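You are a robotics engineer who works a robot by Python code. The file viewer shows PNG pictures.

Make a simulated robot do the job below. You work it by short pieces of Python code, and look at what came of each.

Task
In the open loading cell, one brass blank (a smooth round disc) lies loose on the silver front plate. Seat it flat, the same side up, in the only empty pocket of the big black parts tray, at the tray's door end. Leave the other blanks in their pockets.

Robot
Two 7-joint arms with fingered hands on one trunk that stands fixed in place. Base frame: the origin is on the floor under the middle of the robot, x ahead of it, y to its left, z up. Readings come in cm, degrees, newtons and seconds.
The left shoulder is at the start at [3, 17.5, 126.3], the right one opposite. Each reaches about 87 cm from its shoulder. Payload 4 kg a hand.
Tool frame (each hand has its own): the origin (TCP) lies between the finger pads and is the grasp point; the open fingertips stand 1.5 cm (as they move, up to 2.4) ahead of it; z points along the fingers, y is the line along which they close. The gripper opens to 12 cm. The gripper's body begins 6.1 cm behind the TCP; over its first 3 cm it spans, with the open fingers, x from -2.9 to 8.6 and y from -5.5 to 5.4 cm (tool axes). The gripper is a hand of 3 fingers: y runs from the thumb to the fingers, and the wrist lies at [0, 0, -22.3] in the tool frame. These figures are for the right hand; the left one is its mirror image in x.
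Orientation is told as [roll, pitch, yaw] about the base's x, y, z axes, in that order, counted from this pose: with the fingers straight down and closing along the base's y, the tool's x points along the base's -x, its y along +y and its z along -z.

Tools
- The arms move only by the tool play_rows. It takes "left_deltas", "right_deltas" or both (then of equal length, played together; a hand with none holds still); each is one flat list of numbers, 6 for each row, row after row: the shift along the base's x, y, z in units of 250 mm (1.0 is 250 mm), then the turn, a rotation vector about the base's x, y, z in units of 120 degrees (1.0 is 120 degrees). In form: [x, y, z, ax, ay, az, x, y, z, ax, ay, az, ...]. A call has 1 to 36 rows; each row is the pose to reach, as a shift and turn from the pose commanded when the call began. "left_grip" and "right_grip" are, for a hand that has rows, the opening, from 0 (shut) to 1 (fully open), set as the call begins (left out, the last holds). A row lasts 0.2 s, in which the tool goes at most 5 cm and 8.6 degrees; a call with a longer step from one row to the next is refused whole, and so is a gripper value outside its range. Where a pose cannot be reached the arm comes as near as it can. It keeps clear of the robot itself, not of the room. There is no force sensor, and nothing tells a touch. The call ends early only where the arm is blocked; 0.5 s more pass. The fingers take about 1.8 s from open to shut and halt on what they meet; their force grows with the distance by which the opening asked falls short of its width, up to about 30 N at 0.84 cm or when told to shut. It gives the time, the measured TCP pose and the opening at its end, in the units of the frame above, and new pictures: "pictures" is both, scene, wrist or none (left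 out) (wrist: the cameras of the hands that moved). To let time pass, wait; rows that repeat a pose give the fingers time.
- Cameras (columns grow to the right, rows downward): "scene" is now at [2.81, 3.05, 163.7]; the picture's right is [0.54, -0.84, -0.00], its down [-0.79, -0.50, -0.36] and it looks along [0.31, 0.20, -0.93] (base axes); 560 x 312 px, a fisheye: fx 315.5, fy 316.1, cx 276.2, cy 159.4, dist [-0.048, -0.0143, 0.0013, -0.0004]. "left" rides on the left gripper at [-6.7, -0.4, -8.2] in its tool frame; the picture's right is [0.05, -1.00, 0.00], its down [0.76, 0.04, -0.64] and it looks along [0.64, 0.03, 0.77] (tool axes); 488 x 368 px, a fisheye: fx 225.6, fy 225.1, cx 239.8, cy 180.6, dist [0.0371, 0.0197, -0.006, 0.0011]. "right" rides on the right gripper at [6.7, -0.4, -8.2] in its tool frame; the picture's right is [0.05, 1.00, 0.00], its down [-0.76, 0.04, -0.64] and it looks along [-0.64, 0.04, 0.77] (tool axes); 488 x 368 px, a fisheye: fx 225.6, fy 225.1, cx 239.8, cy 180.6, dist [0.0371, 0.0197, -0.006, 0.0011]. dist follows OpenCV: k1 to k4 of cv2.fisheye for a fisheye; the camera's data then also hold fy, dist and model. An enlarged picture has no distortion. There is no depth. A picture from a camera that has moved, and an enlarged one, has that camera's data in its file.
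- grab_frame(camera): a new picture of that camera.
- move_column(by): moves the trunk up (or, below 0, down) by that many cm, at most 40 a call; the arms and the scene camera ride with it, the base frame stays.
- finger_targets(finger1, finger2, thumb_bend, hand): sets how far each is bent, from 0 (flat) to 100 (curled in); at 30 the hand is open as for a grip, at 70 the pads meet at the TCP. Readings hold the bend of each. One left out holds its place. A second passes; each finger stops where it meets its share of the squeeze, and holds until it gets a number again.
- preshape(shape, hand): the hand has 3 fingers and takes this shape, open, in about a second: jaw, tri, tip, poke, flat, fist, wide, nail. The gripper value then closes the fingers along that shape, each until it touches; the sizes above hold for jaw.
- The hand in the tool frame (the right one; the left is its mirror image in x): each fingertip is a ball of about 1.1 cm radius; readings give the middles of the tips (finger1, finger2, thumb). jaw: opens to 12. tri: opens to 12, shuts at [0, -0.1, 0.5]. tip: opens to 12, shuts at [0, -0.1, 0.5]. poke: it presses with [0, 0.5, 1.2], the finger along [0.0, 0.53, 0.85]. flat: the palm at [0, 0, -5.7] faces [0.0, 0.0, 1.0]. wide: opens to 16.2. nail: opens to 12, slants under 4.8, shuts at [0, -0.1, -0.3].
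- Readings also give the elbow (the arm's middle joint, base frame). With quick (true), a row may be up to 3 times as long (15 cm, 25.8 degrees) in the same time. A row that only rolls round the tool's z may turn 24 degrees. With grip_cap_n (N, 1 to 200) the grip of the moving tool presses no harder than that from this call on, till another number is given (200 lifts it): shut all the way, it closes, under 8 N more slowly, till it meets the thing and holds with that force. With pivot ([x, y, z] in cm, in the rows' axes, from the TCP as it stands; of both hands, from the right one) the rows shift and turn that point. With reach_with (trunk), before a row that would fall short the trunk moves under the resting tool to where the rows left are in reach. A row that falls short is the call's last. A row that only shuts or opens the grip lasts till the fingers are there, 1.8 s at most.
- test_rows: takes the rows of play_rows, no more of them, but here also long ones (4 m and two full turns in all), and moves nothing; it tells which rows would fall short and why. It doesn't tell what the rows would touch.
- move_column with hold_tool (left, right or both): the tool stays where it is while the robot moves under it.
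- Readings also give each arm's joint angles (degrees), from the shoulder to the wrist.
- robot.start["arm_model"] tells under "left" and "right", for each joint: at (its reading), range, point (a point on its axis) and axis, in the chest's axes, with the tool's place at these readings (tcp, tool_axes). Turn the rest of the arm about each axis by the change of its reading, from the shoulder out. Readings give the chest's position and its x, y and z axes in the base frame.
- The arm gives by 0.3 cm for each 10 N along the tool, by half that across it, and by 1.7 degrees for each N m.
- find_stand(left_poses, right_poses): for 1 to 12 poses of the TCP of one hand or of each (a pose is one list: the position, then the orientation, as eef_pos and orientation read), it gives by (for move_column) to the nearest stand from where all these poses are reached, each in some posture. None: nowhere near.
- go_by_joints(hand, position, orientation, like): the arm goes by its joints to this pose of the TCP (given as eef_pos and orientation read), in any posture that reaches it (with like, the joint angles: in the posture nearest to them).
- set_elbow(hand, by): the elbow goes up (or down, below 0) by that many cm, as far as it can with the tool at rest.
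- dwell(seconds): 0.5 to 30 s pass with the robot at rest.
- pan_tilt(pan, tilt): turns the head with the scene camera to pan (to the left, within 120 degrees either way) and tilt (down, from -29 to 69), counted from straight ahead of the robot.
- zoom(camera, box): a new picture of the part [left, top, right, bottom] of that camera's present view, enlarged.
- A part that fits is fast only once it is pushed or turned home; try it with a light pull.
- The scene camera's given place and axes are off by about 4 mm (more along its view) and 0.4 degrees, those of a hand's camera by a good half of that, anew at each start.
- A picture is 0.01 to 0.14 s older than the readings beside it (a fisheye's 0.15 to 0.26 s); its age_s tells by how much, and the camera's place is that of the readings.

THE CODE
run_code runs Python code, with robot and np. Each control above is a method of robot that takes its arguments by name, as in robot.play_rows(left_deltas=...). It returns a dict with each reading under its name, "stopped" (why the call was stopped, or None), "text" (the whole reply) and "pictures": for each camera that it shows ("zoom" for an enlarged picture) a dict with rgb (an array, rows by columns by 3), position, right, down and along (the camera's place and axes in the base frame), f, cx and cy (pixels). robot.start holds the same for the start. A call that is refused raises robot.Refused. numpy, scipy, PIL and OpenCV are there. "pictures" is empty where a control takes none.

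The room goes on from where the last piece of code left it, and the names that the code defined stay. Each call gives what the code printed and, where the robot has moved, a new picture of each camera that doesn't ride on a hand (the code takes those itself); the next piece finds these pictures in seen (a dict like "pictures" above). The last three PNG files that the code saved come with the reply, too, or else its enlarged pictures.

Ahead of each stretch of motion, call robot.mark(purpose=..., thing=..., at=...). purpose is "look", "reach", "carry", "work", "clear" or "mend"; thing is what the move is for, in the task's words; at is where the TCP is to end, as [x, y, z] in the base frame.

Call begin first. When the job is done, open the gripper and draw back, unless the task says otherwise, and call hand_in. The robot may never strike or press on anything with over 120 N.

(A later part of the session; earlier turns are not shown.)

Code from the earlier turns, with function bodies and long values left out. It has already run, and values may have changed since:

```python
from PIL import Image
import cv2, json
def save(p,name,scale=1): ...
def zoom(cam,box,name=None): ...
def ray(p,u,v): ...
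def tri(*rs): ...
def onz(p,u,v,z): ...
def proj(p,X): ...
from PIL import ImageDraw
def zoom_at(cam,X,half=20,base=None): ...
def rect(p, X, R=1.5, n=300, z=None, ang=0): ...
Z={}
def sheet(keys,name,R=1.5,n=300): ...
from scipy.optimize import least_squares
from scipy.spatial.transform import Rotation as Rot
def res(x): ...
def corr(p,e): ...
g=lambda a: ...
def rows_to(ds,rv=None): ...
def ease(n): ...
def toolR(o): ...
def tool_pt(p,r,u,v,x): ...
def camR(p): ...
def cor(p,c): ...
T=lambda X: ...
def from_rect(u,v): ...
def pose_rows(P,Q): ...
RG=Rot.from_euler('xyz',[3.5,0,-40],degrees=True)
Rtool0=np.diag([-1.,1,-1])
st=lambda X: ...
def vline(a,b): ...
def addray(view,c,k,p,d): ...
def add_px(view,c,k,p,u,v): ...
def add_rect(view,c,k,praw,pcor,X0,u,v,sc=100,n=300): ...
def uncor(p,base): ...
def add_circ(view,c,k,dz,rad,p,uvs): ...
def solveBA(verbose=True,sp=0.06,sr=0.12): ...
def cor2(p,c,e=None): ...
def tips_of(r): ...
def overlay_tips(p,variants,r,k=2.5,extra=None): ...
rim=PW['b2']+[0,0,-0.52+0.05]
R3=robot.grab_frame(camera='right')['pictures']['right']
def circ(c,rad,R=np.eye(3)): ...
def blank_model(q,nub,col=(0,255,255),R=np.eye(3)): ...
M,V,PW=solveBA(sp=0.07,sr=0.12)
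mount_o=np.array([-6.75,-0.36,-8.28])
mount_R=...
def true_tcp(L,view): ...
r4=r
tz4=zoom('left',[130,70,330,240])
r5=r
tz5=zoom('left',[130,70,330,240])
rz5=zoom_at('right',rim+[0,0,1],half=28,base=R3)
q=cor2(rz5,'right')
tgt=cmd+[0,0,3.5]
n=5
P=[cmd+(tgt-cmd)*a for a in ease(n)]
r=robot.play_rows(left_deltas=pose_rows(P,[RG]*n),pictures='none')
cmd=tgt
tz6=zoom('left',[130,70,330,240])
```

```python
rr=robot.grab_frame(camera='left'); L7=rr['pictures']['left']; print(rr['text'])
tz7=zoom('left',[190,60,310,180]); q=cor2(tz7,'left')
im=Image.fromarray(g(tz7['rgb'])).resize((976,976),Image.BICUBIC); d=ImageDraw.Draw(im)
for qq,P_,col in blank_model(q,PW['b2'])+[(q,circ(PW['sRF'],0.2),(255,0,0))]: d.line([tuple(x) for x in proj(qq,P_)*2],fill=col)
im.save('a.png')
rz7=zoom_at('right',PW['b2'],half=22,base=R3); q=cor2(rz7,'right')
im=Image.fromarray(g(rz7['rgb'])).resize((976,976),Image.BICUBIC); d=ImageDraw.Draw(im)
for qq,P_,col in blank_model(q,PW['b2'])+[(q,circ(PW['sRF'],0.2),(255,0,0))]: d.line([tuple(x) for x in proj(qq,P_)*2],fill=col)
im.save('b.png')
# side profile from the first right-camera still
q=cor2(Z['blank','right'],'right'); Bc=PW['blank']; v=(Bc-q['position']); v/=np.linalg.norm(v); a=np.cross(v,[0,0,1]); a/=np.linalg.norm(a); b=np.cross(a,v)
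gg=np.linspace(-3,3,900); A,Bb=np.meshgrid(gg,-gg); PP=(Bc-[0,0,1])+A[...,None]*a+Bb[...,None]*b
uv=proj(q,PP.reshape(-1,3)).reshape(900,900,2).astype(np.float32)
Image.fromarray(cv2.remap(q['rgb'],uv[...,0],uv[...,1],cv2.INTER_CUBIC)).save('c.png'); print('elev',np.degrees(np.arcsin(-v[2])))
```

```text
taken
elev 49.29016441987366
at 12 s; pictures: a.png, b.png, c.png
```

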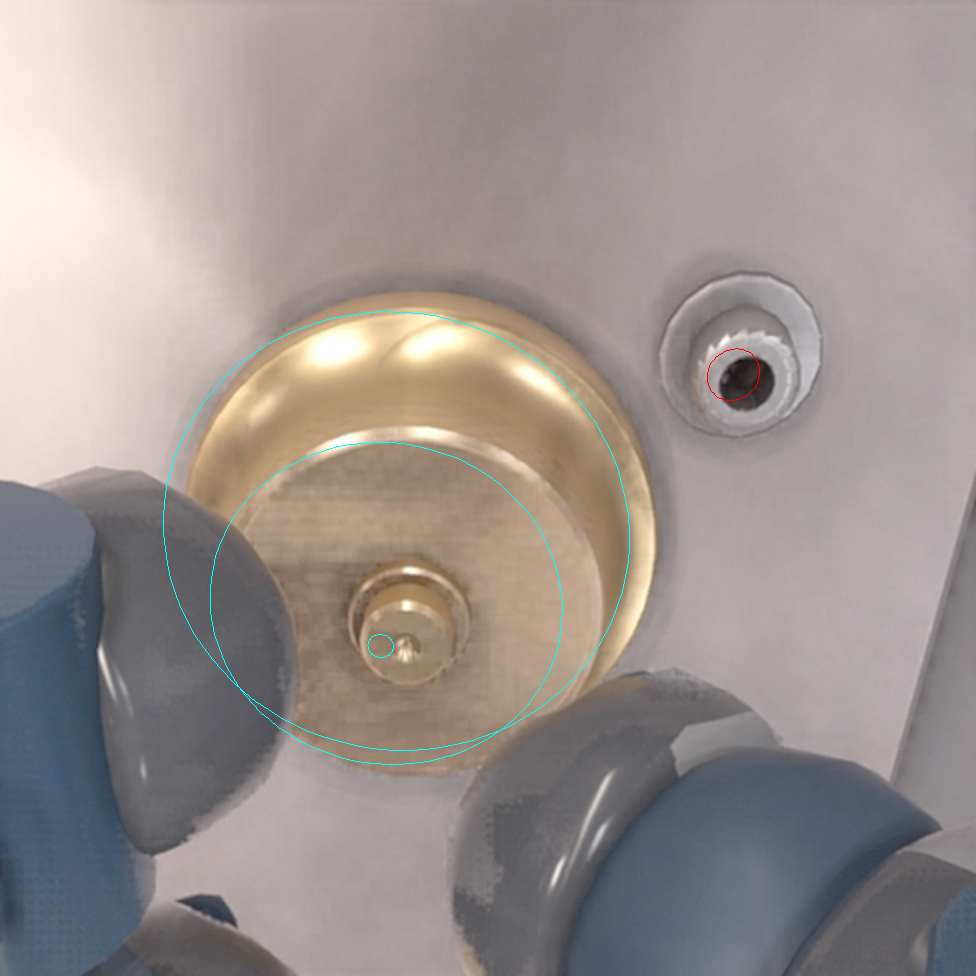

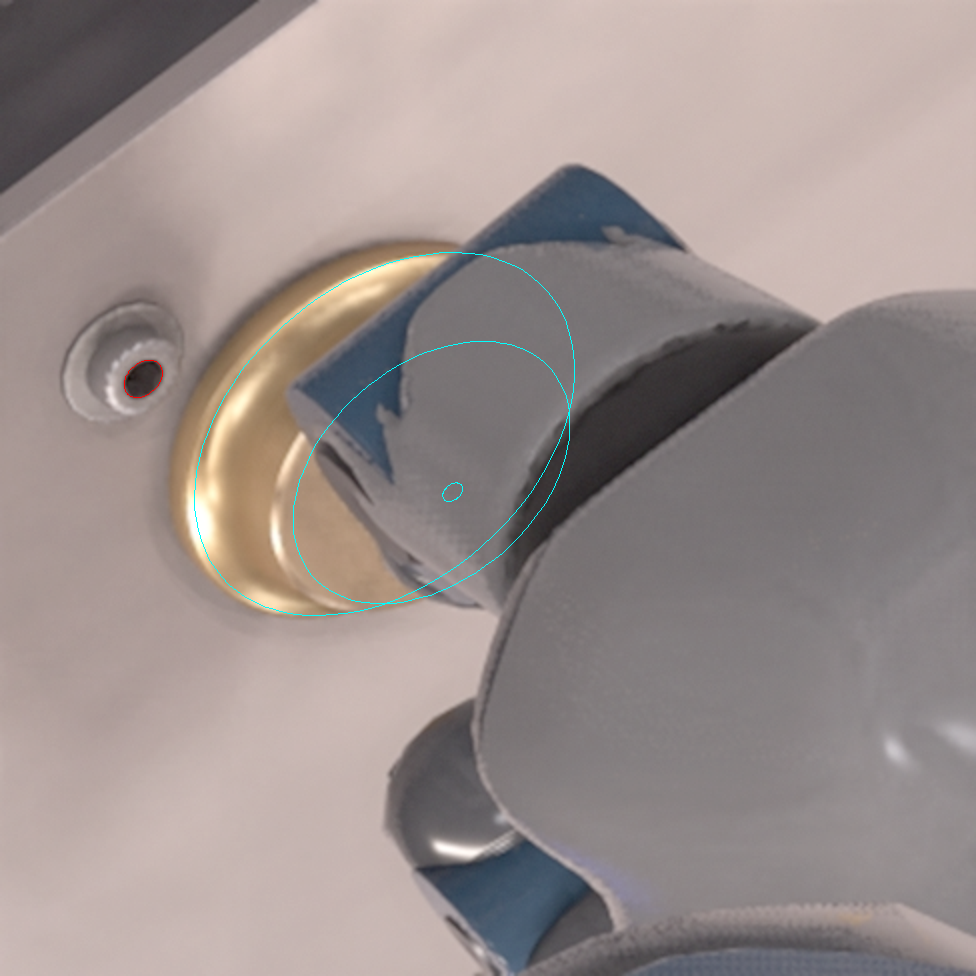

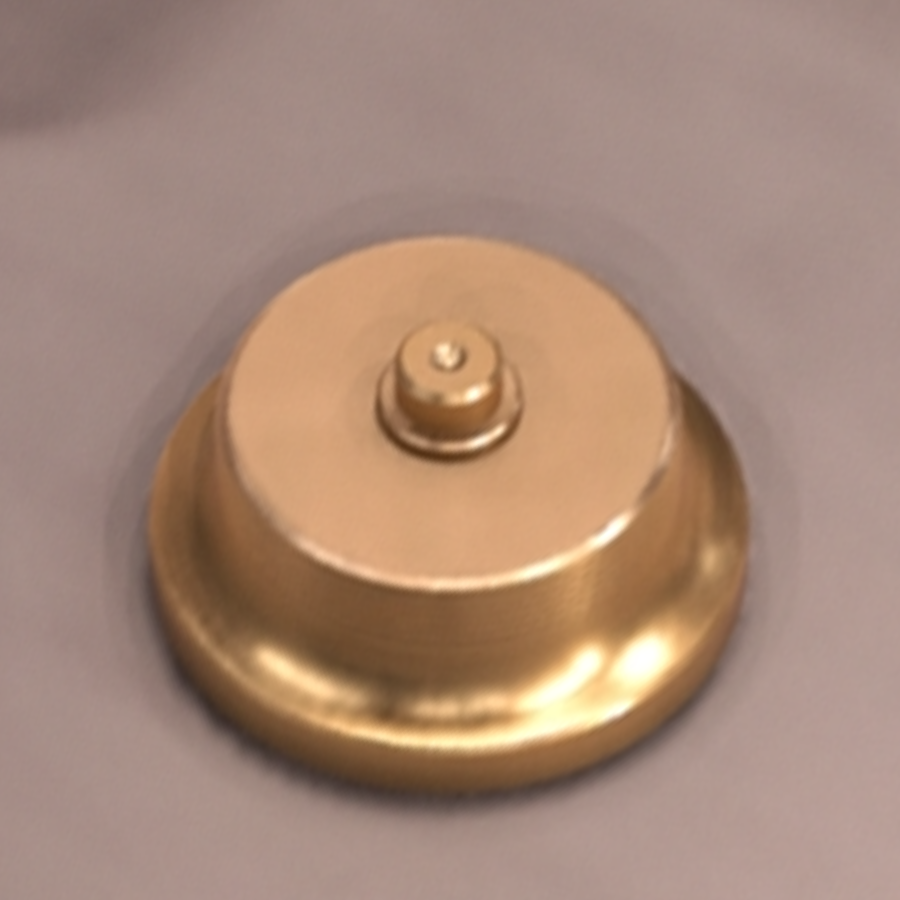

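```python
plate=PW['b2'][2]-2.05
def pnp_shift(q,pairs,k=1):
    # shift camera so that known points line up (translation only)
    def f(t):
        q2=dict(q); q2['position']=q['position']+t
        return np.r_[np.concatenate([(proj(q2,X)[0]-np.array(uv)/k)/0.5 for X,uv in pairs]),t/0.08]
    t=least_squares(f,np.zeros(3)).x; q2=dict(q); q2['position']=q['position']+t; return q2,t
q5,t=pnp_shift(cor2(tz5,'left'),[(PW['sRF'],(775,393))],2); print(t)
qr5=cor2(rz5,'right')
Rt5=toolR(r5['left_orientation']); o5=np.array(r5['left_eef_pos'])
for nm,a,b in [('nail',(360,338),(272,627)),('dipcap',(165,372),(320,745)),('ball',(325,445),(335,655))]:
    X,e=tri(ray(q5,a[0]/2,a[1]/2),ray(qr5,b[0]/2,b[1]/2)); print(nm,X,'above plate',X[2]-plate,Rt5.T@(X-o5),np.round(e,2))
nb=onz(q5,493/2,606/2,PW['b2'][2]); print('blank at closure',nb,Rt5.T@(nb-o5))
for X in tips_of(r5): print(X,np.linalg.norm(X[:2]-nb[:2]),X[2]-plate)
q7,t=pnp_shift(cor2(tz7,'left'),[(PW['sRF'],(747,383))],2); print(t)
B3=onz(q7,405/2,649/2,PW['b2'][2]); print('blank now',B3)
print(robot.test_rows(left_deltas=[0,0,0,0,0,0])['text'])
Image.fromarray(g(rz5['rgb'][230:420,100:290])).resize((950,950),Image.BICUBIC).save('a.png')
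Image.fromarray(g(tz5['rgb'][120:400,100:440])).resize((1360,1120),Image.BICUBIC).save('b.png')
```

```text
[0.01 0.1  0.01]
nail [45.23 27.46 95.19] above plate 0.5685987250664084 [-2.16  1.74  1.47] [0.01 0.01]
dipcap [46.4  28.09 96.81] above plate 2.196349094911227 [-2.67  3.08 -0.08] [0.12 0.12]
ball [45.   27.65 96.81] above plate 2.1894172601086694 [-1.88  1.84 -0.15] [0.06 0.06]
blank at closure [42.53 27.96 96.67] [ 0.21  0.49 -0.1 ]
[44.84 28.   96.21] 2.3109521962534414 1.5889410976618308
[42.49 30.23 96.13] 2.277920150855276 1.5099907232023213
[41.08 25.86 96.1 ] 2.5469276154170513 1.4861095363218055
[ 0.11  0.05 -0.03]
blank now [42.5  27.57 96.67]
every row is in reach
left fingertips at the last pose, as now bent (base frame): [[44.4, 27.6, 99.4], [42.1, 29.5, 99.5], [41.5, 26.5, 99.7]]
at 12 s; pictures: scene, a.png, b.png
```

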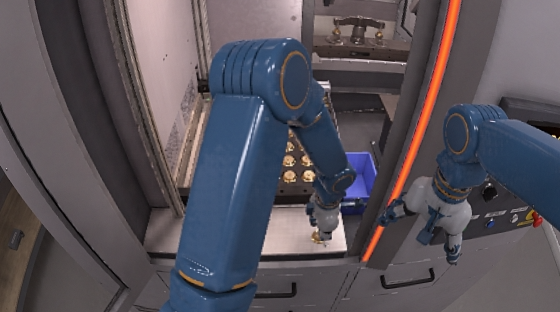

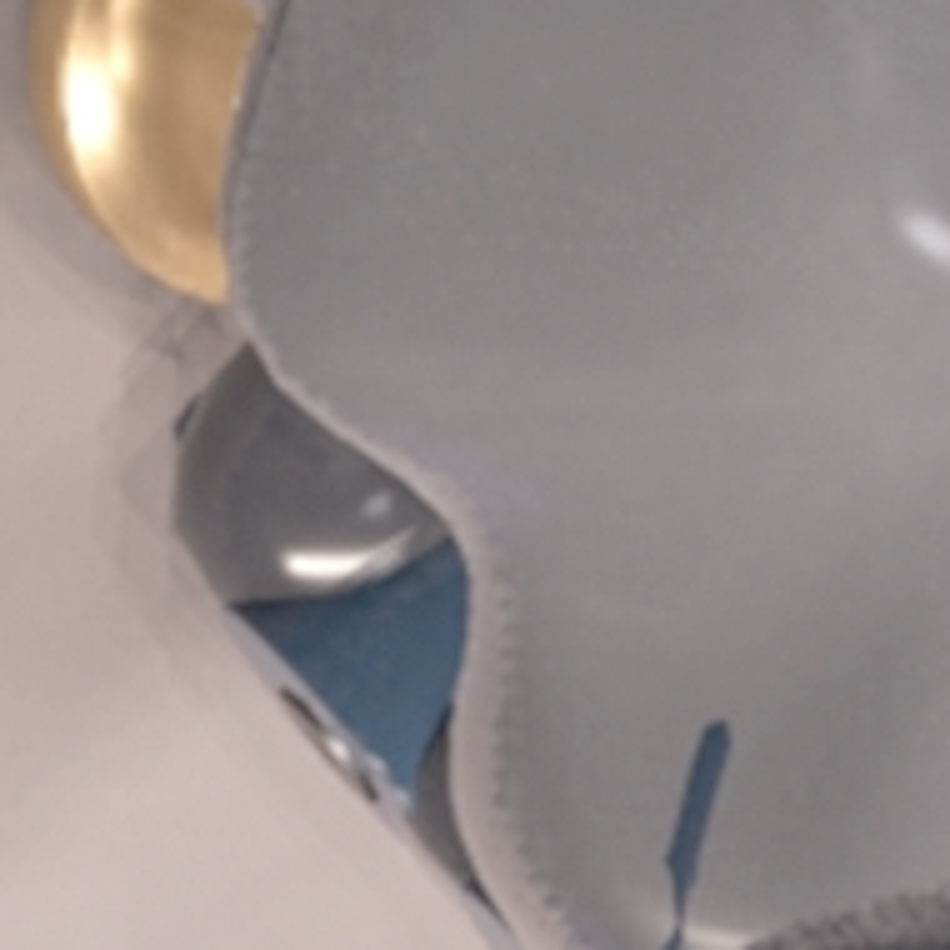

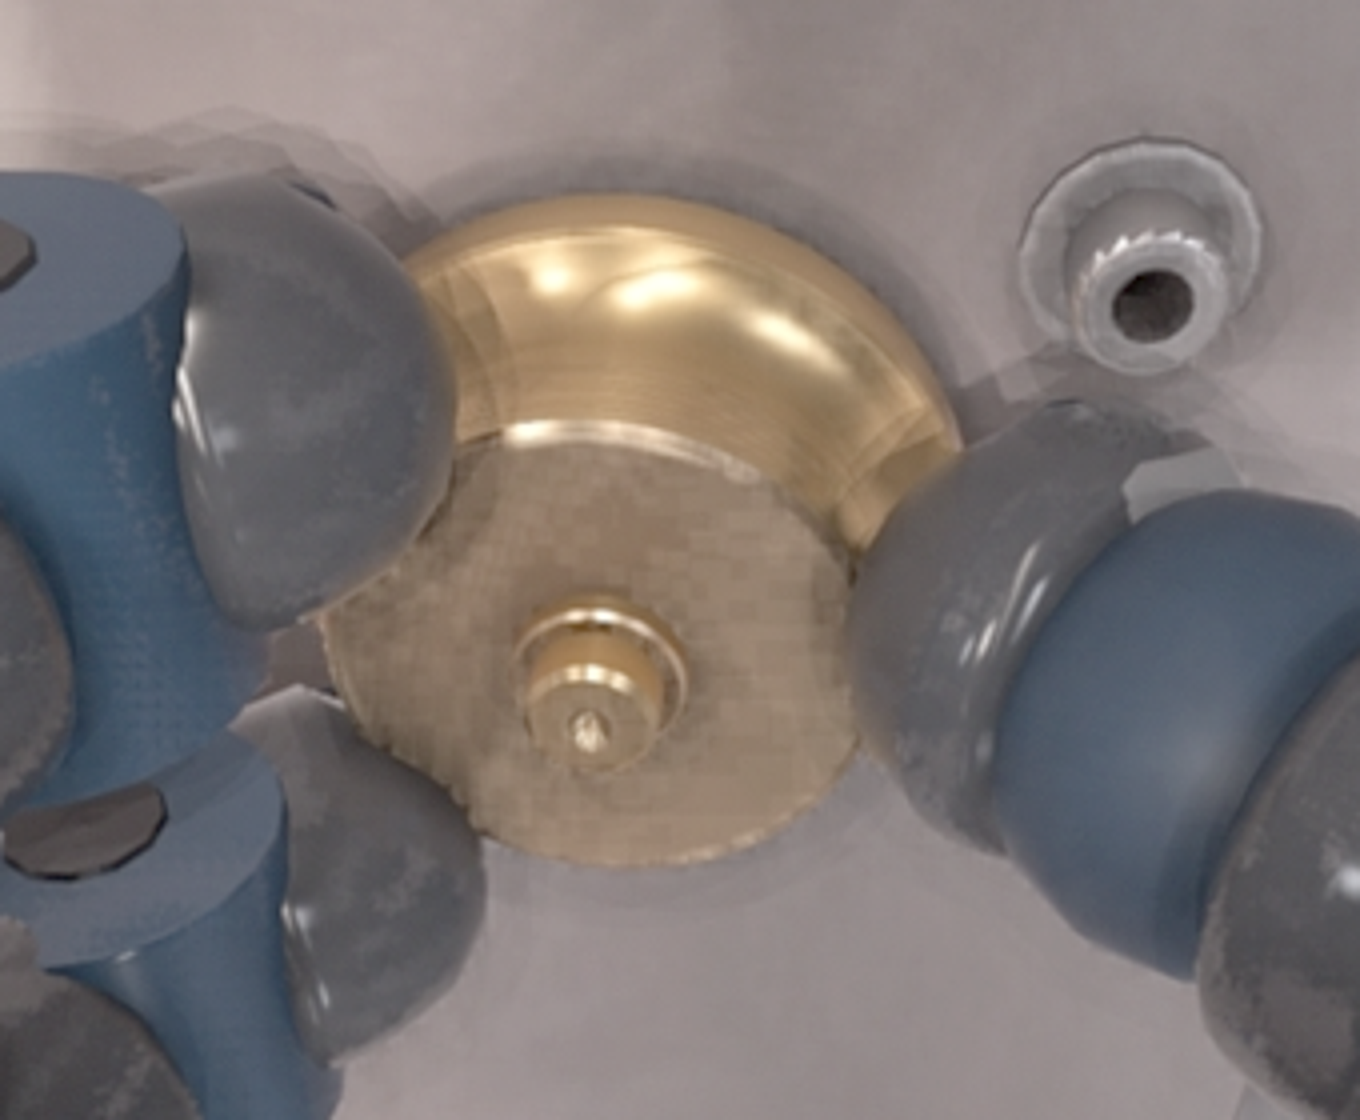

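```python
robot.mark(purpose='mend',thing='the brass blank that slipped from the grip',at=[42.4,27.4,96.5])
r=robot.preshape(shape='tip',hand='left')
print(r['text']); r8=r
L8=robot.grab_frame(camera='left')['pictures']['left']; save(L8,'a.png',2)
save(zoom_at('right',np.array(r['left_eef_pos']),half=60,base=R3),'b.png',1.8)
```

```text
time_s: 13.0
left_eef_pos: [42.31, 27.35, 100.25]
left_orientation: [3.5, -0.2, -39.9]
left_finger_gap: 11.91
left_shape: tip
left_bend: [32.0, 32.0, 31.0]
left_fingertips: [[-1.46, 6.39, 0.86], [1.46, 6.31, 0.78], [0.0, -6.55, 0.55]]
left_joint angles: [6.2, 36.0, -9.8, 117.2, -40.5, 24.5, 72.8]
left_elbow: [25.1, 28.76, 148.6]
right_eef_pos: [37.74, 5.17, 124.9]
right_orientation: [0.0, 0.0, 0.0]
right_finger_gap: 12.02
right_shape: jaw
right_bend: [30.0, 30.0, 30.0]
right_fingertips: [[1.5, 7.03, 0.53], [-1.5, 6.94, 0.5], [-0.02, -7.15, 0.27]]
right_joint angles: [-37.4, 27.0, 2.6, 101.1, -18.0, 66.3, -40.8]
right_elbow: [17.16, -16.59, 156.35]
trunk travel left (down, up): [-32.5, 21.5]
chest position: [0.06, 0.0, 126.25]
chest axes: [[1.0, 0.0001, -0.0004], [-0.0001, 1.0, 0.0], [0.0004, 0.0, 1.0]]
head pan, tilt: [43.9, 44.9]
at 13 s; pictures: scene, a.png, b.png
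```

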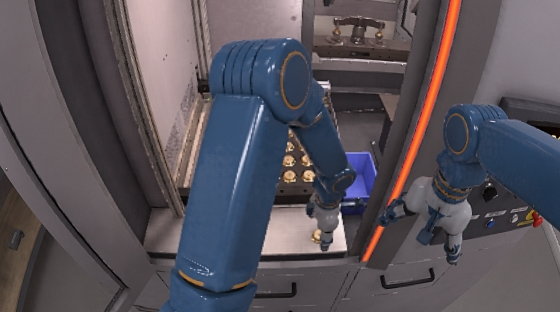

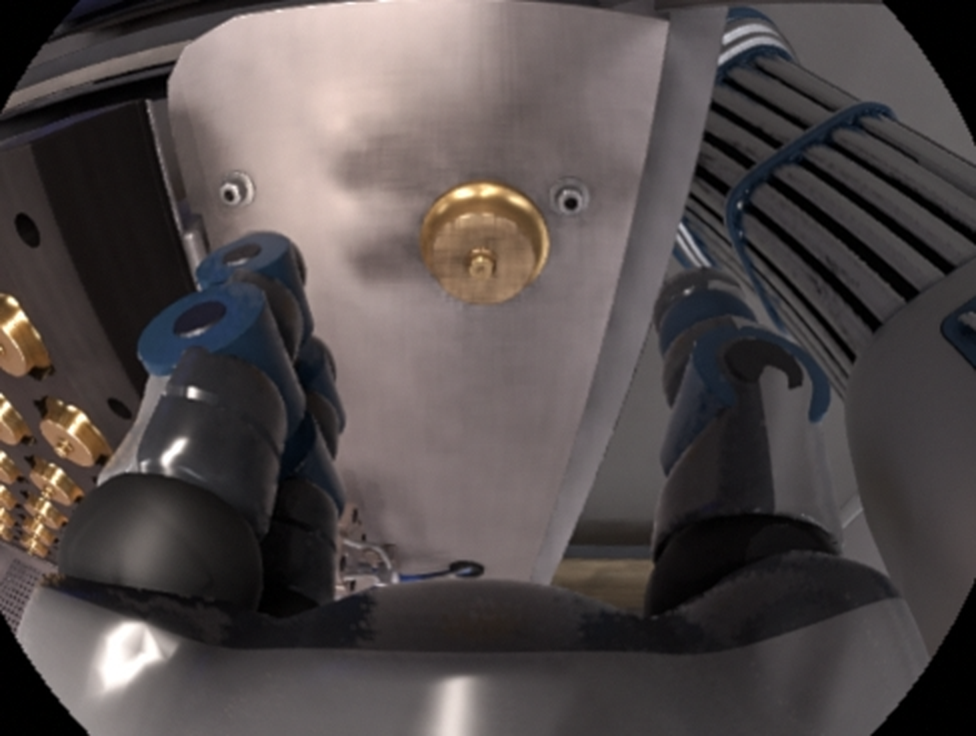

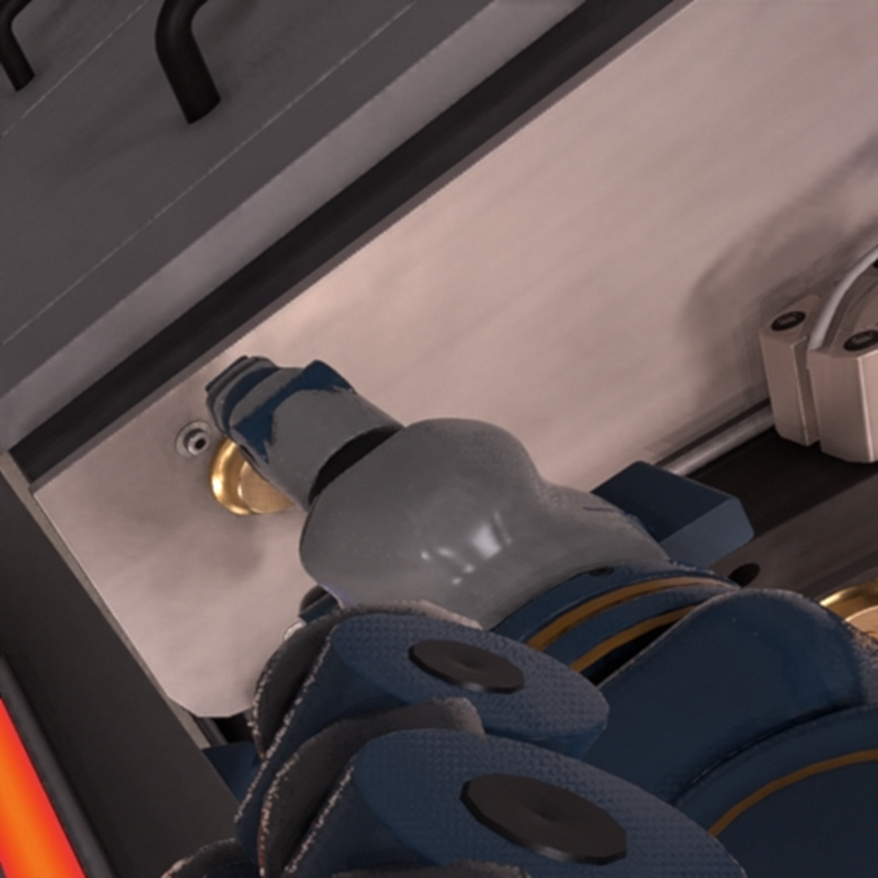

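```python
rim=B3+[0,0,-0.52]
G=rim+[0,0,-0.15]-RG.as_matrix()@Rtool0@np.array([0,0.0,0.5]); print(G)
robot.mark(purpose='mend',thing='grip the brass blank anew',at=[round(float(v),2) for v in G])
tgt=G+[0,0,2.3]
n=7; P=[cmd+(tgt-cmd)*a for a in ease(n)]
r=robot.play_rows(left_deltas=pose_rows(P,[RG]*n),left_grip=0.40,pictures='none'); cmd=tgt; r9=r
print(r['text'])
L9=robot.grab_frame(camera='left')['pictures']['left']; save(L9,'a.png',2)
tz9=zoom('left',[130,70,330,240]); q=cor2(tz9,'left')
overlay_tips(tz9,[(q,(0,255,0))],r9,k=2.5,extra=blank_model(q,B3)).save('b.png')
rz9=zoom_at('right',rim+[0,0,1],half=28,base=R3); q=cor2(rz9,'right')
overlay_tips(rz9,[(q,(0,255,0))],r9,k=2,extra=blank_model(q,B3)).save('c.png')
```

```text
[42.48 27.55 96.5 ]
time_s: 16.5
left_eef_pos: [42.4, 27.62, 98.74]
left_orientation: [3.5, -0.2, -39.9]
left_finger_gap: 4.9
left_shape: tip
left_bend: [54.0, 54.0, 54.0]
left_fingertips: [[-1.51, 3.51, 0.54], [1.52, 3.45, 0.49], [0.0, -3.56, 0.32]]
left_joint angles: [6.4, 38.2, -10.6, 116.3, -41.0, 22.8, 73.1]
left_elbow: [26.02, 28.49, 147.45]
right_eef_pos: [37.75, 5.17, 124.9]
right_orientation: [0.0, 0.0, 0.0]
right_finger_gap: 12.02
right_shape: jaw
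right_bend: [30.0, 30.0, 30.0]
right_fingertips: [[1.5, 7.03, 0.53], [-1.5, 6.94, 0.5], [-0.02, -7.15, 0.27]]
right_joint angles: [-37.4, 27.0, 2.6, 101.1, -18.0, 66.3, -40.8]
right_elbow: [17.16, -16.59, 156.35]
left joints allow a turn about the tool's z of: [270.0, -180.0]
trunk travel left (down, up): [-32.5, 21.5]
chest position: [0.06, 0.0, 126.24]
chest axes: [[1.0, 0.0, -0.0004], [0.0, 1.0, 0.0], [0.0004, 0.0, 1.0]]
head pan, tilt: [43.9, 44.9]
at 16 s; pictures: scene, a.png, b.png, c.png
```

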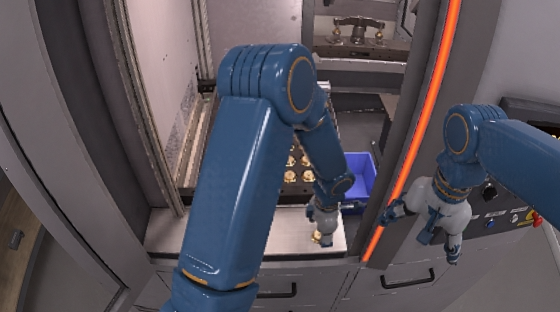

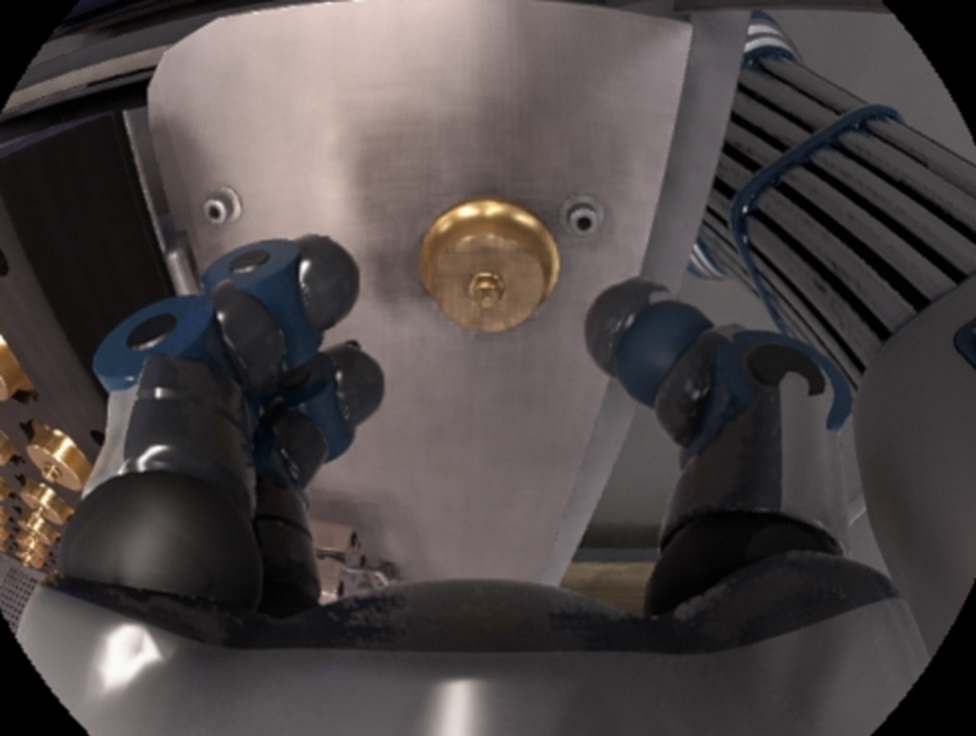

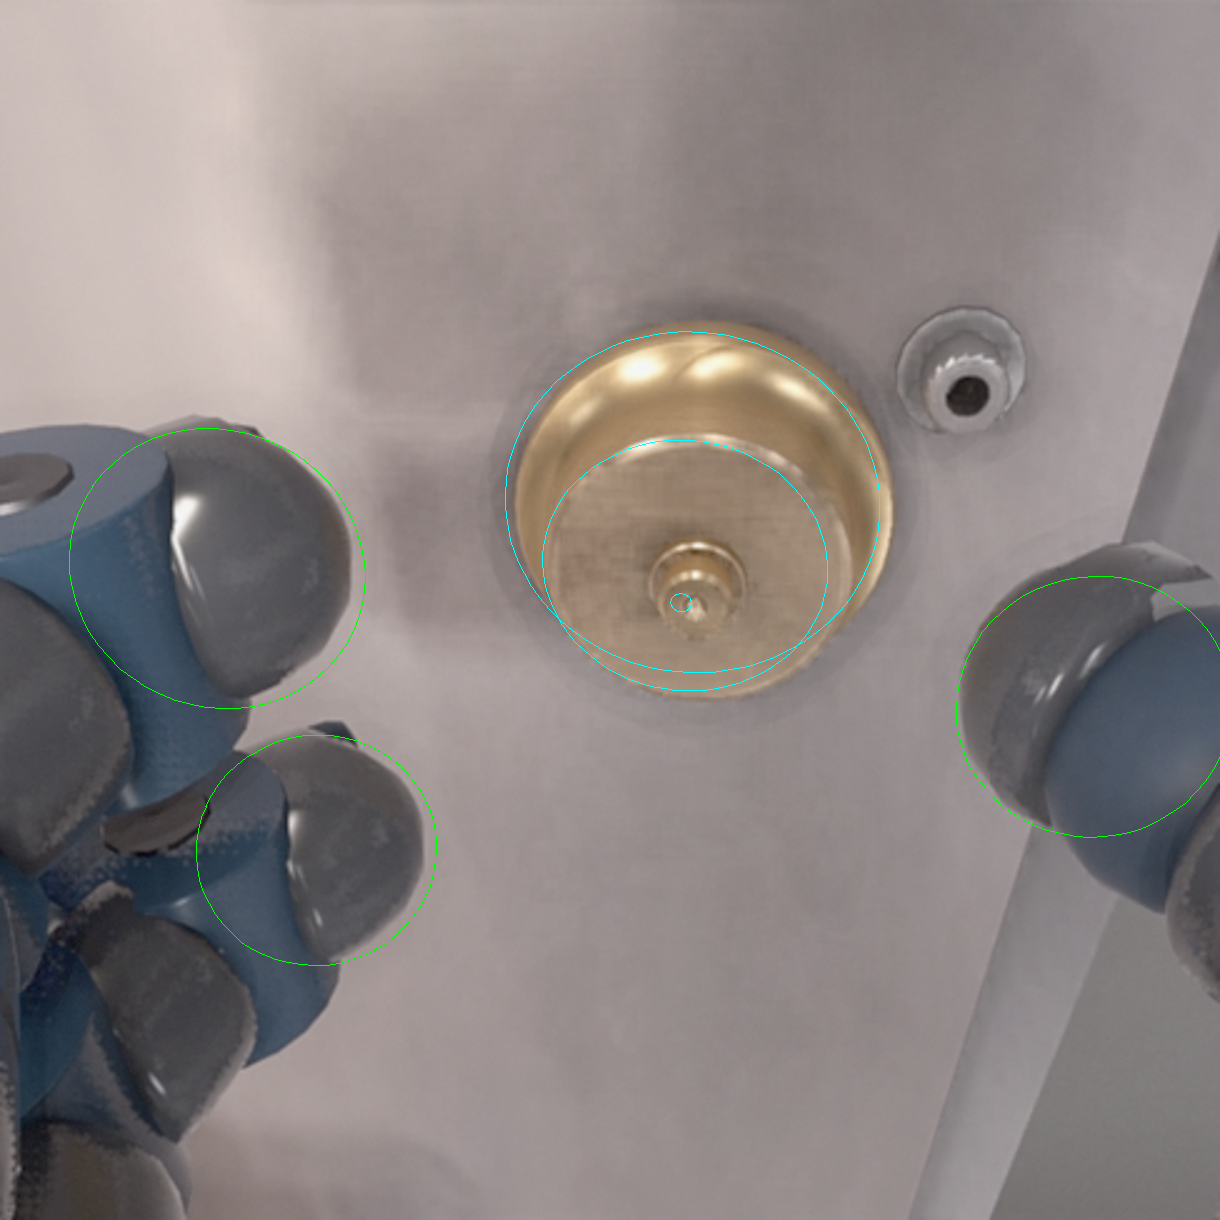

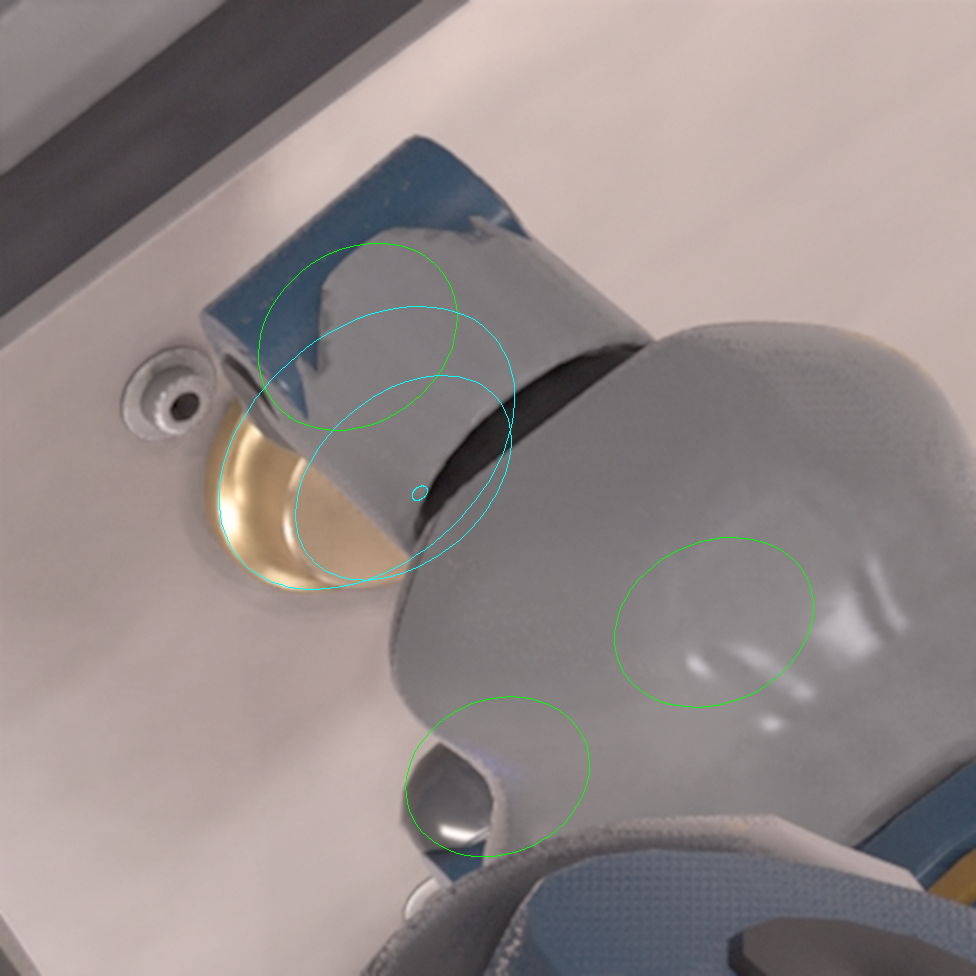

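```python
def tcp_from_cam(qc,qraw):
    # qc: corrected camera (true pose); returns the true TCP pose
    e=M['left']; Rc=camR(qc)@Rot.from_rotvec(np.radians(e[3:])).as_matrix().T
    o=qc['position']-Rc@e[:3]; Rt=Rc@mount_R.T
    return o-Rt@mount_o,Rt
zz9=zoom('left',[85,75,135,125]); save(zz9,'a.png')
q9,t=pnp_shift(cor2(tz9,'left'),[(PW['sRF'],(968,396))],2.5); print(t)
B3=onz(q9,696/2.5,608/2.5,PW['b2'][2]); print('blank',B3)
o,Rt=tcp_from_cam(q9,tz9); print('tcp',o,'cmd',cmd)
want=np.r_[B3[:2],plate+1.25]-Rt@np.array([0,0.25,0.42]); print(want,want-o)
```

```text
[ 0.11  0.03 -0.04]
blank [42.49 27.52 96.67]
tcp [42.45 27.61 98.66] cmd [42.48 27.55 98.8 ]
[42.32 27.31 96.27] [-0.13 -0.31 -2.39]
at 16 s; pictures: a.png
```

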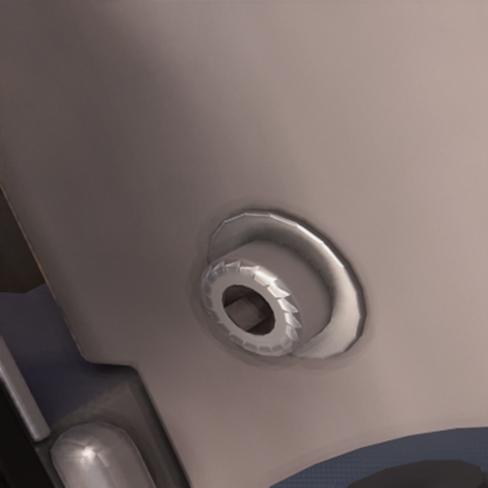

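```python
tgt=cmd+[-0.13,-0.3,-2.42]
n=4; P=[cmd+(tgt-cmd)*a for a in ease(n)]
r=robot.play_rows(left_deltas=pose_rows(P,[RG]*n),pictures='none'); cmd=tgt; r10=r
print(r['time_s'],r['left_eef_pos'],r['left_orientation'],r['stopped'],r['left_fingertips'],cmd)
tz10=zoom('left',[130,70,330,240])
r=robot.play_rows(left_deltas=[0,0,0,0,0,0],left_grip=0.0,grip_cap_n=6,pictures='none'); r11=r
print(r['time_s'],r['left_eef_pos'],r['left_orientation'],r['stopped'],r['left_finger_gap'],r['left_bend'],r['left_fingertips'])
tz11=zoom('left',[130,70,330,240]); q=cor2(tz11,'left')
overlay_tips(tz11,[(q,(0,255,0))],r11,k=2.5,extra=blank_model(q,B3)).save('b.png')
q=cor2(tz10,'left'); overlay_tips(tz10,[(q,(0,255,0))],r10,k=2,extra=blank_model(q,B3)).save('a.png')
```

```text
17.6 [42.52, 27.34, 96.4] [3.5, -0.2, -39.9] None [[-1.51, 3.51, 0.54], [1.52, 3.45, 0.49], [0.0, -3.56, 0.32]] [42.35 27.25 96.38]
19.7 [42.56, 27.41, 96.4] [3.5, -0.2, -39.9] None 2.11 [63.0, 62.0, 62.0] [[-1.62, 2.0, 0.51], [1.56, 2.05, 0.42], [-0.05, -2.45, 0.31]]
at 20 s; pictures: scene, b.png, a.png
```

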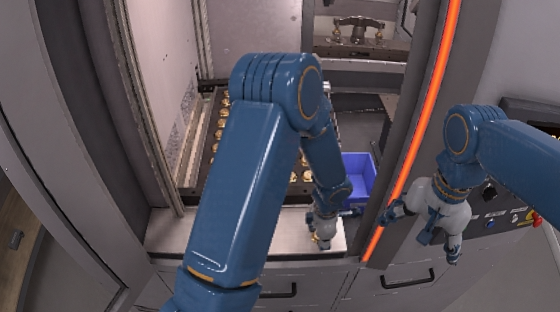

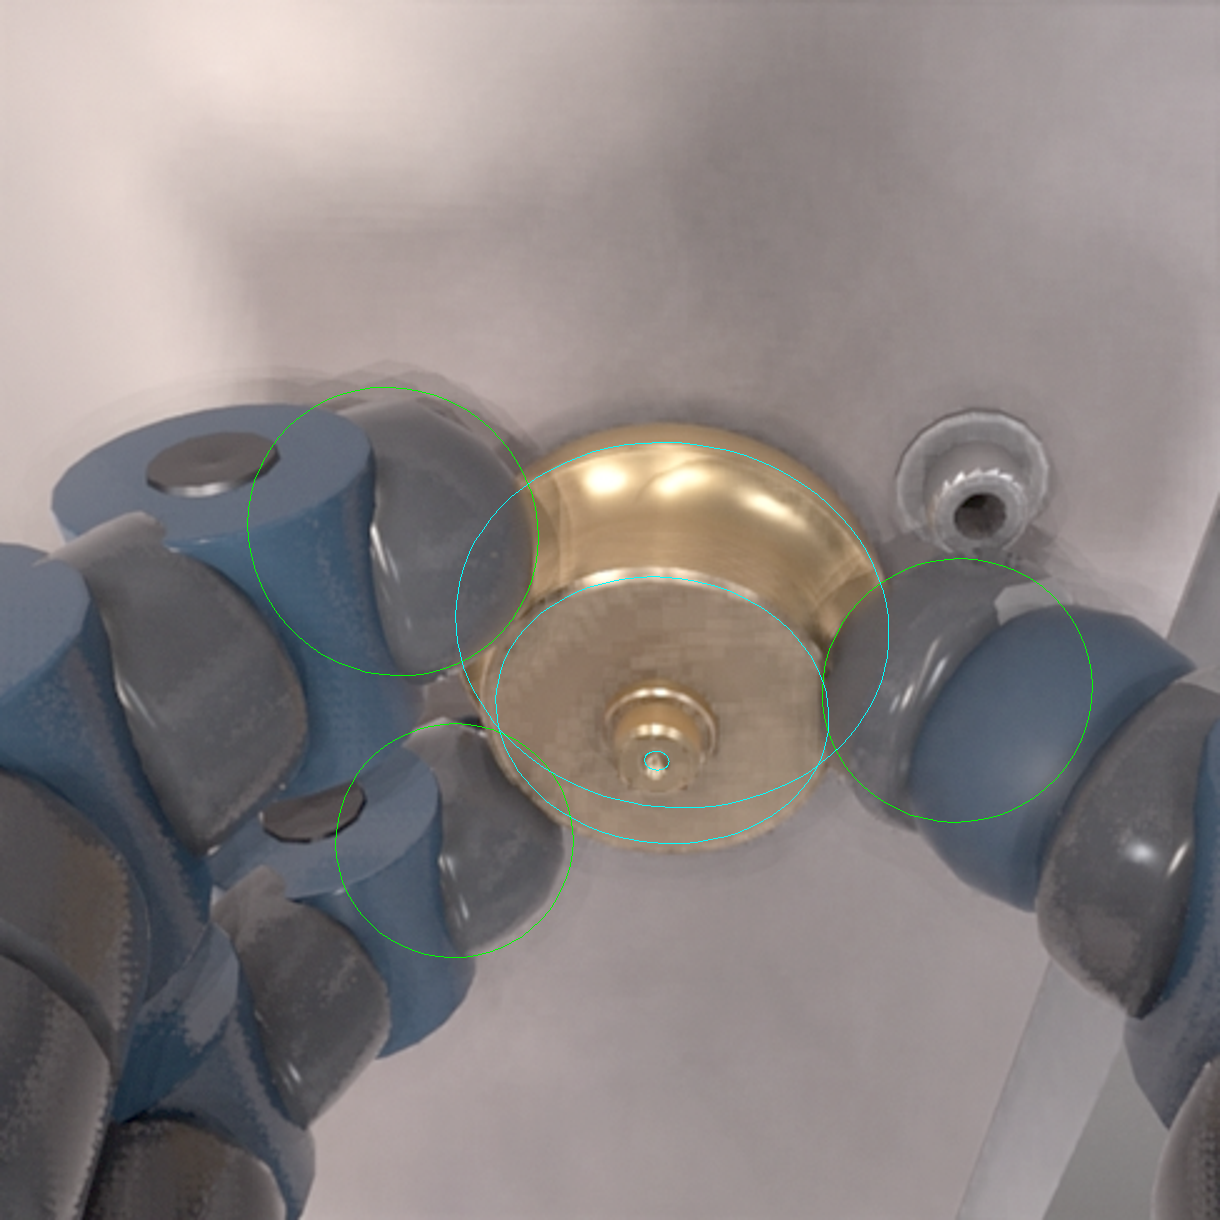

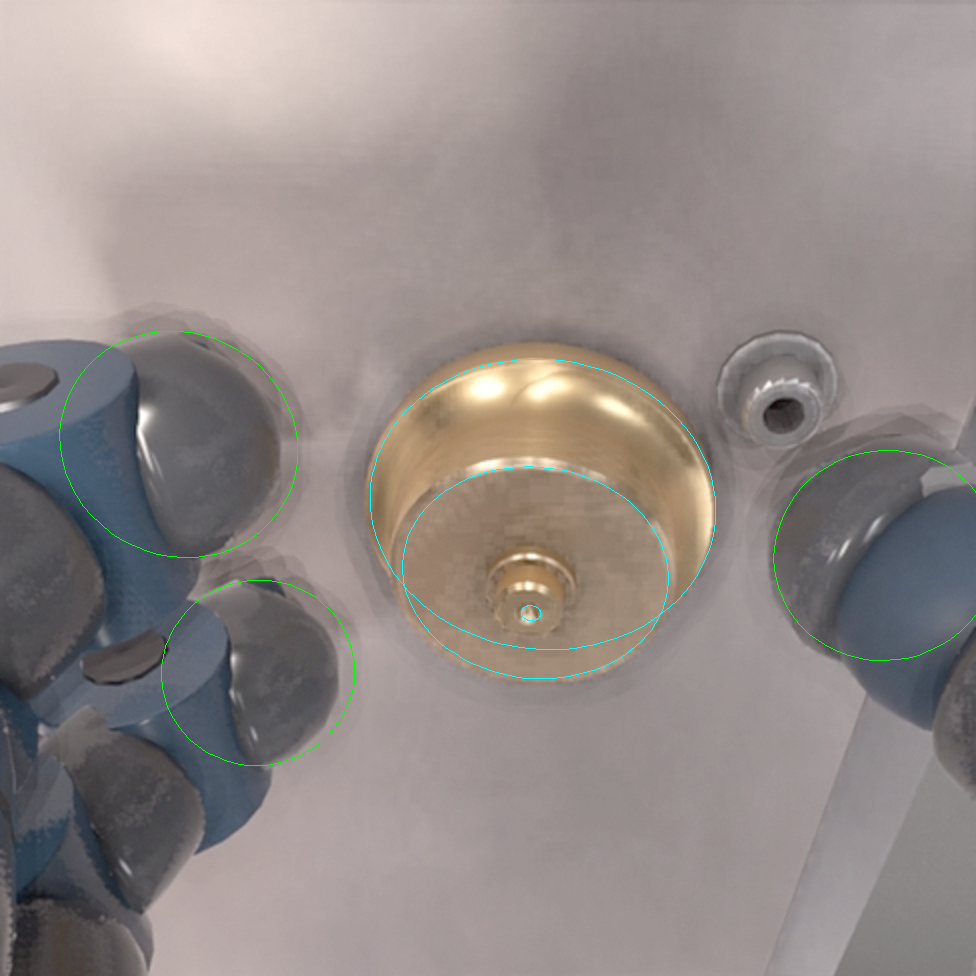

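```python
robot.mark(purpose='carry',thing='the brass blank, to the empty pocket of the parts tray',at=[42.3,53.0,101.0])
P=[cmd+[0,0,h] for h in (0.1,0.25,0.5,0.9,1.4,1.8,2.0)]
r=robot.play_rows(left_deltas=pose_rows(P,[RG]*len(P)),pictures='none'); cmd=P[-1]; r12=r
print(r['time_s'],r['left_eef_pos'],r['left_orientation'],r['stopped'],r['left_finger_gap'],r['left_bend'],r['left_fingertips'])
tz12=zoom('left',[130,70,330,240])
Image.fromarray(np.hstack([g(tz11['rgb']),g(tz12['rgb'])])).resize((1756,878),Image.BICUBIC).save('a.png')
```

```text
21.4 [42.48, 27.28, 98.47] [3.5, -0.2, -39.9] None 2.2 [63.0, 62.0, 62.0] [[-1.54, 2.07, 0.5], [1.56, 2.05, 0.42], [-0.05, -2.45, 0.31]]
at 21 s; pictures: scene, a.png
```

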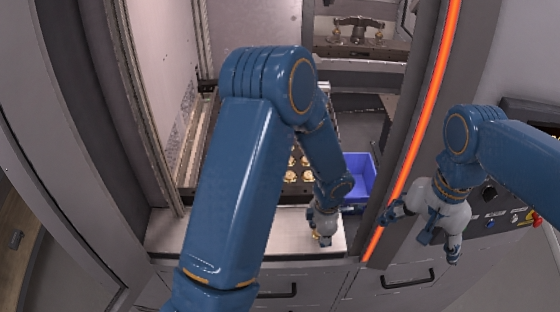

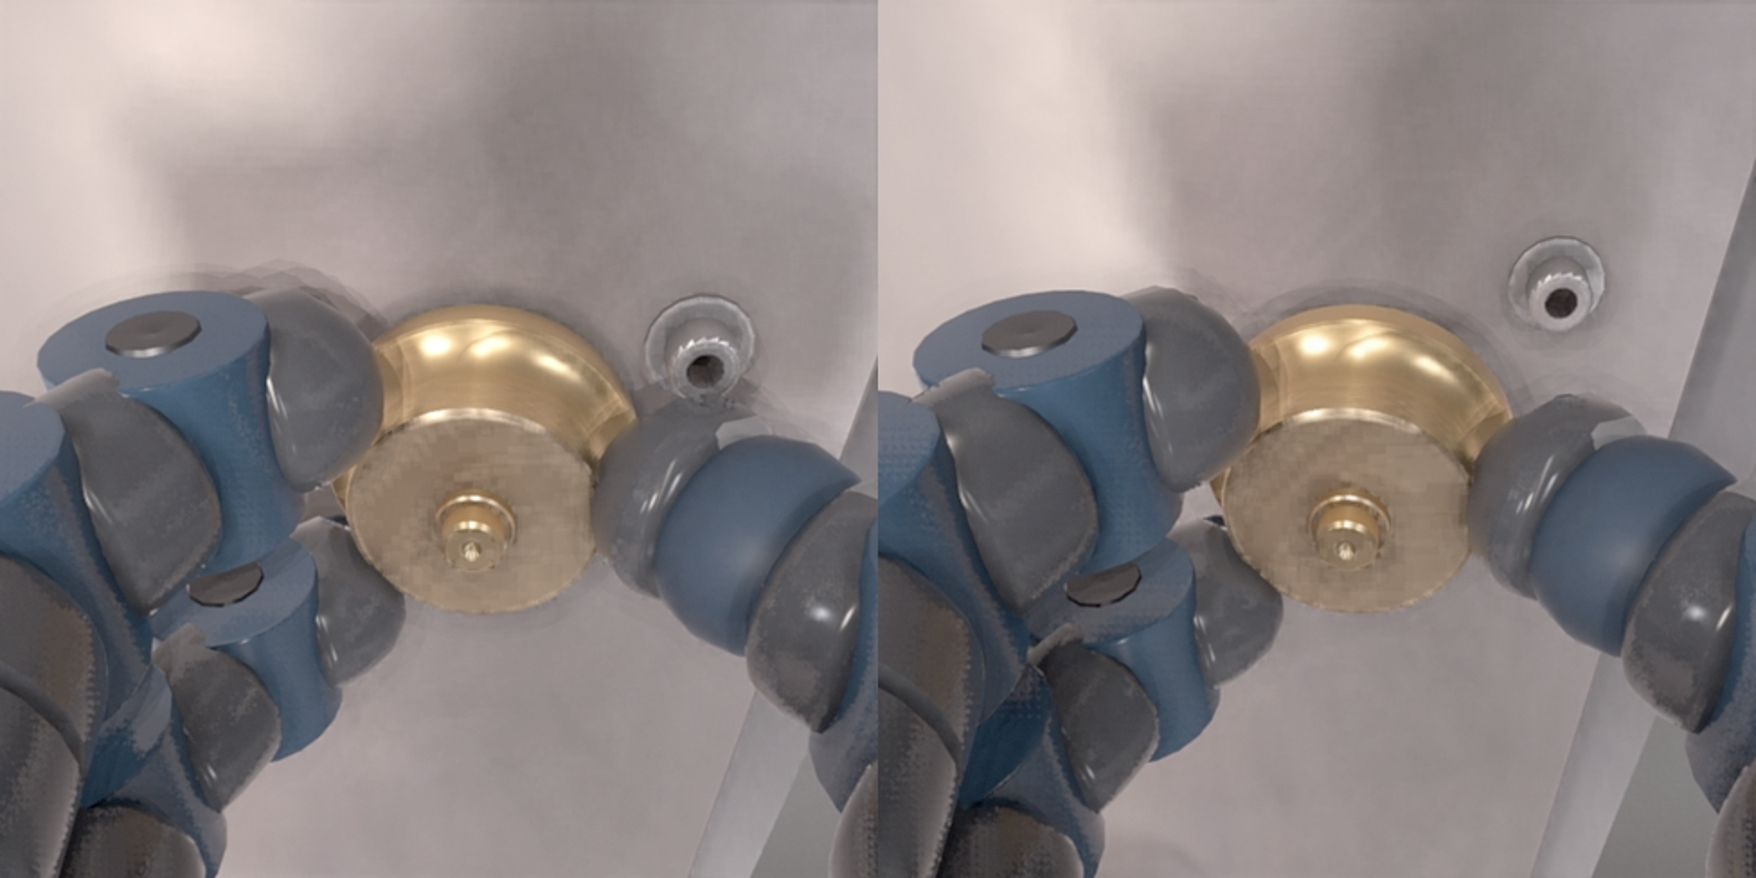

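```python
q11,t=pnp_shift(cor2(tz11,'left'),[(PW['sRF'],(980,515))],2.5); print(t)
nb=onz(q11,655/2.5,765/2.5,PW['b2'][2]); o,Rt=tcp_from_cam(q11,tz11)
nub_tool=Rt.T@(nb-o); up_tool=Rt.T@np.array([0,0,1.]); print('nub in tool',nub_tool,up_tool,o)
pk=(PW['n2']+PW['n4'])/2+[0.03,-0.03,0]; print('pocket nub level',pk)
RP=Rot.from_euler('xyz',[3.5,0,-2],degrees=True)
seat=pk-RP.as_matrix()@Rtool0@nub_tool; print('TCP if seated',seat)
hover=seat+[0,0,0.85+1.7]
robot.mark(purpose='carry',thing='the brass blank, to the empty pocket of the parts tray',at=[round(float(v),2) for v in seat+[0,0,0.7]])
n=20; tt=np.arange(1,n+1)/n
sm=lambda x:(lambda u:u*u*(3-2*u))(np.clip(x,0,1))
ztop=104.6
P=[];Q=[]
for t_ in tt:
    a=sm((t_-0.1)/0.85); z=cmd[2]+(ztop-cmd[2])*sm(t_/0.42)+(hover[2]-ztop)*sm((t_-0.75)/0.25)
    P.append(np.r_[cmd[:2]+(hover[:2]-cmd[:2])*a,z]); Q.append(Rot.from_euler('xyz',[3.5,0,-40+38*sm((t_-0.15)/0.75)],degrees=True))
for p_,q_ in zip(P,Q): print(p_,round(st(p_)[1],1),round(q_.as_euler('xyz',degrees=True)[2],1))
rows=pose_rows(P,Q); print(robot.test_rows(left_deltas=rows)['text'])
```

```text
[ 0.04  0.02 -0.02]
nub in tool [-0.03  0.19 -0.29] [-0.    0.06 -1.  ] [42.39 27.45 96.36]
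pocket nub level [ 42.38  53.24 100.61]
TCP if seated [ 42.35  53.07 100.3 ]
[42.35 27.25 98.62] 49.2 -40.0
[42.35 27.25 99.27] 49.2 -40.0
[ 42.35  27.51 100.19] 49.4 -40.0
[ 42.35  28.24 101.27] 49.9 -39.5
[ 42.35  29.38 102.37] 50.7 -38.2
[ 42.35  30.86 103.37] 51.8 -36.0
[ 42.35  32.64 104.14] 53.0 -33.3
[ 42.35  34.63 104.56] 54.4 -30.1
[ 42.35  36.78 104.6 ] 56.0 -26.6
[ 42.35  39.02 104.6 ] 57.5 -22.9
[ 42.35  41.29 104.6 ] 59.1 -19.1
[ 42.35  43.54 104.6 ] 60.7 -15.4
[ 42.35  45.69 104.6 ] 62.3 -11.9
[ 42.35  47.68 104.6 ] 63.7 -8.7
[ 42.35  49.45 104.6 ] 64.9 -6.0
[ 42.35  50.94 104.42] 66.0 -3.8
[ 42.35  52.08 103.98] 66.8 -2.5
[ 42.35  52.81 103.47] 67.3 -2.0
[ 42.35  53.07 103.03] 67.5 -2.0
[ 42.35  53.07 102.85] 67.5 -2.0
every row is in reach
left fingertips at the last pose, as now bent (base frame): [[44.0, 55.2, 102.5], [40.8, 55.3, 102.5], [42.3, 50.8, 102.4]]
at 21 s; pictures: scene
```

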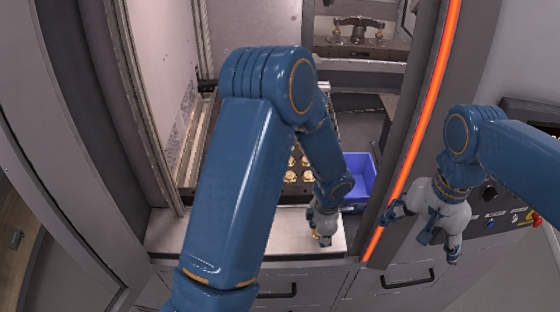

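```python
r=robot.play_rows(left_deltas=rows,pictures='none'); cmd=P[-1]; cmdR=Q[-1]; r13=r
print(r['text'])
L13=robot.grab_frame(camera='left')['pictures']['left']; save(L13,'a.png',2)
tz13=zoom('left',[130,70,330,240]); q=cor2(tz13,'left')
ex=[(q,circ(pk-[0,0,1.2],2.15),(255,255,0)),(q,circ(pk-[0,0,2.05],2.05),(255,128,0))]
overlay_tips(tz13,[],r13,k=2.5,extra=ex).save('b.png')
```

```text
time_s: 25.9
left_eef_pos: [42.34, 53.15, 102.93]
left_orientation: [3.3, 0.1, -2.2]
left_finger_gap: 0.0
left_shape: tip
left_bend: [73.0, 73.0, 70.0]
left_fingertips: [[-1.53, 0.39, 0.47], [1.62, 0.5, 0.56], [-0.02, -0.74, 0.37]]
left_joint angles: [35.1, 38.1, -7.2, 84.4, -19.0, 44.0, 59.9]
left_elbow: [21.87, 38.56, 143.93]
right_eef_pos: [37.68, 5.1, 125.02]
right_orientation: [0.0, 0.0, 0.0]
right_finger_gap: 12.02
right_shape: jaw
right_bend: [30.0, 30.0, 30.0]
right_fingertips: [[1.5, 7.03, 0.53], [-1.5, 6.94, 0.5], [-0.02, -7.15, 0.27]]
right_joint angles: [-37.4, 26.9, 2.6, 101.0, -18.0, 66.4, -40.8]
right_elbow: [17.47, -16.35, 156.56]
left joints allow a turn about the tool's z of: [260.0, -160.0]
trunk travel left (down, up): [-32.5, 21.5]
chest position: [0.04, -0.05, 126.26]
chest axes: [[1.0, 0.0, -0.0003], [0.0, 1.0, 0.0], [0.0003, 0.0, 1.0]]
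head pan, tilt: [43.9, 44.9]
at 26 s; pictures: scene, a.png, b.png
```

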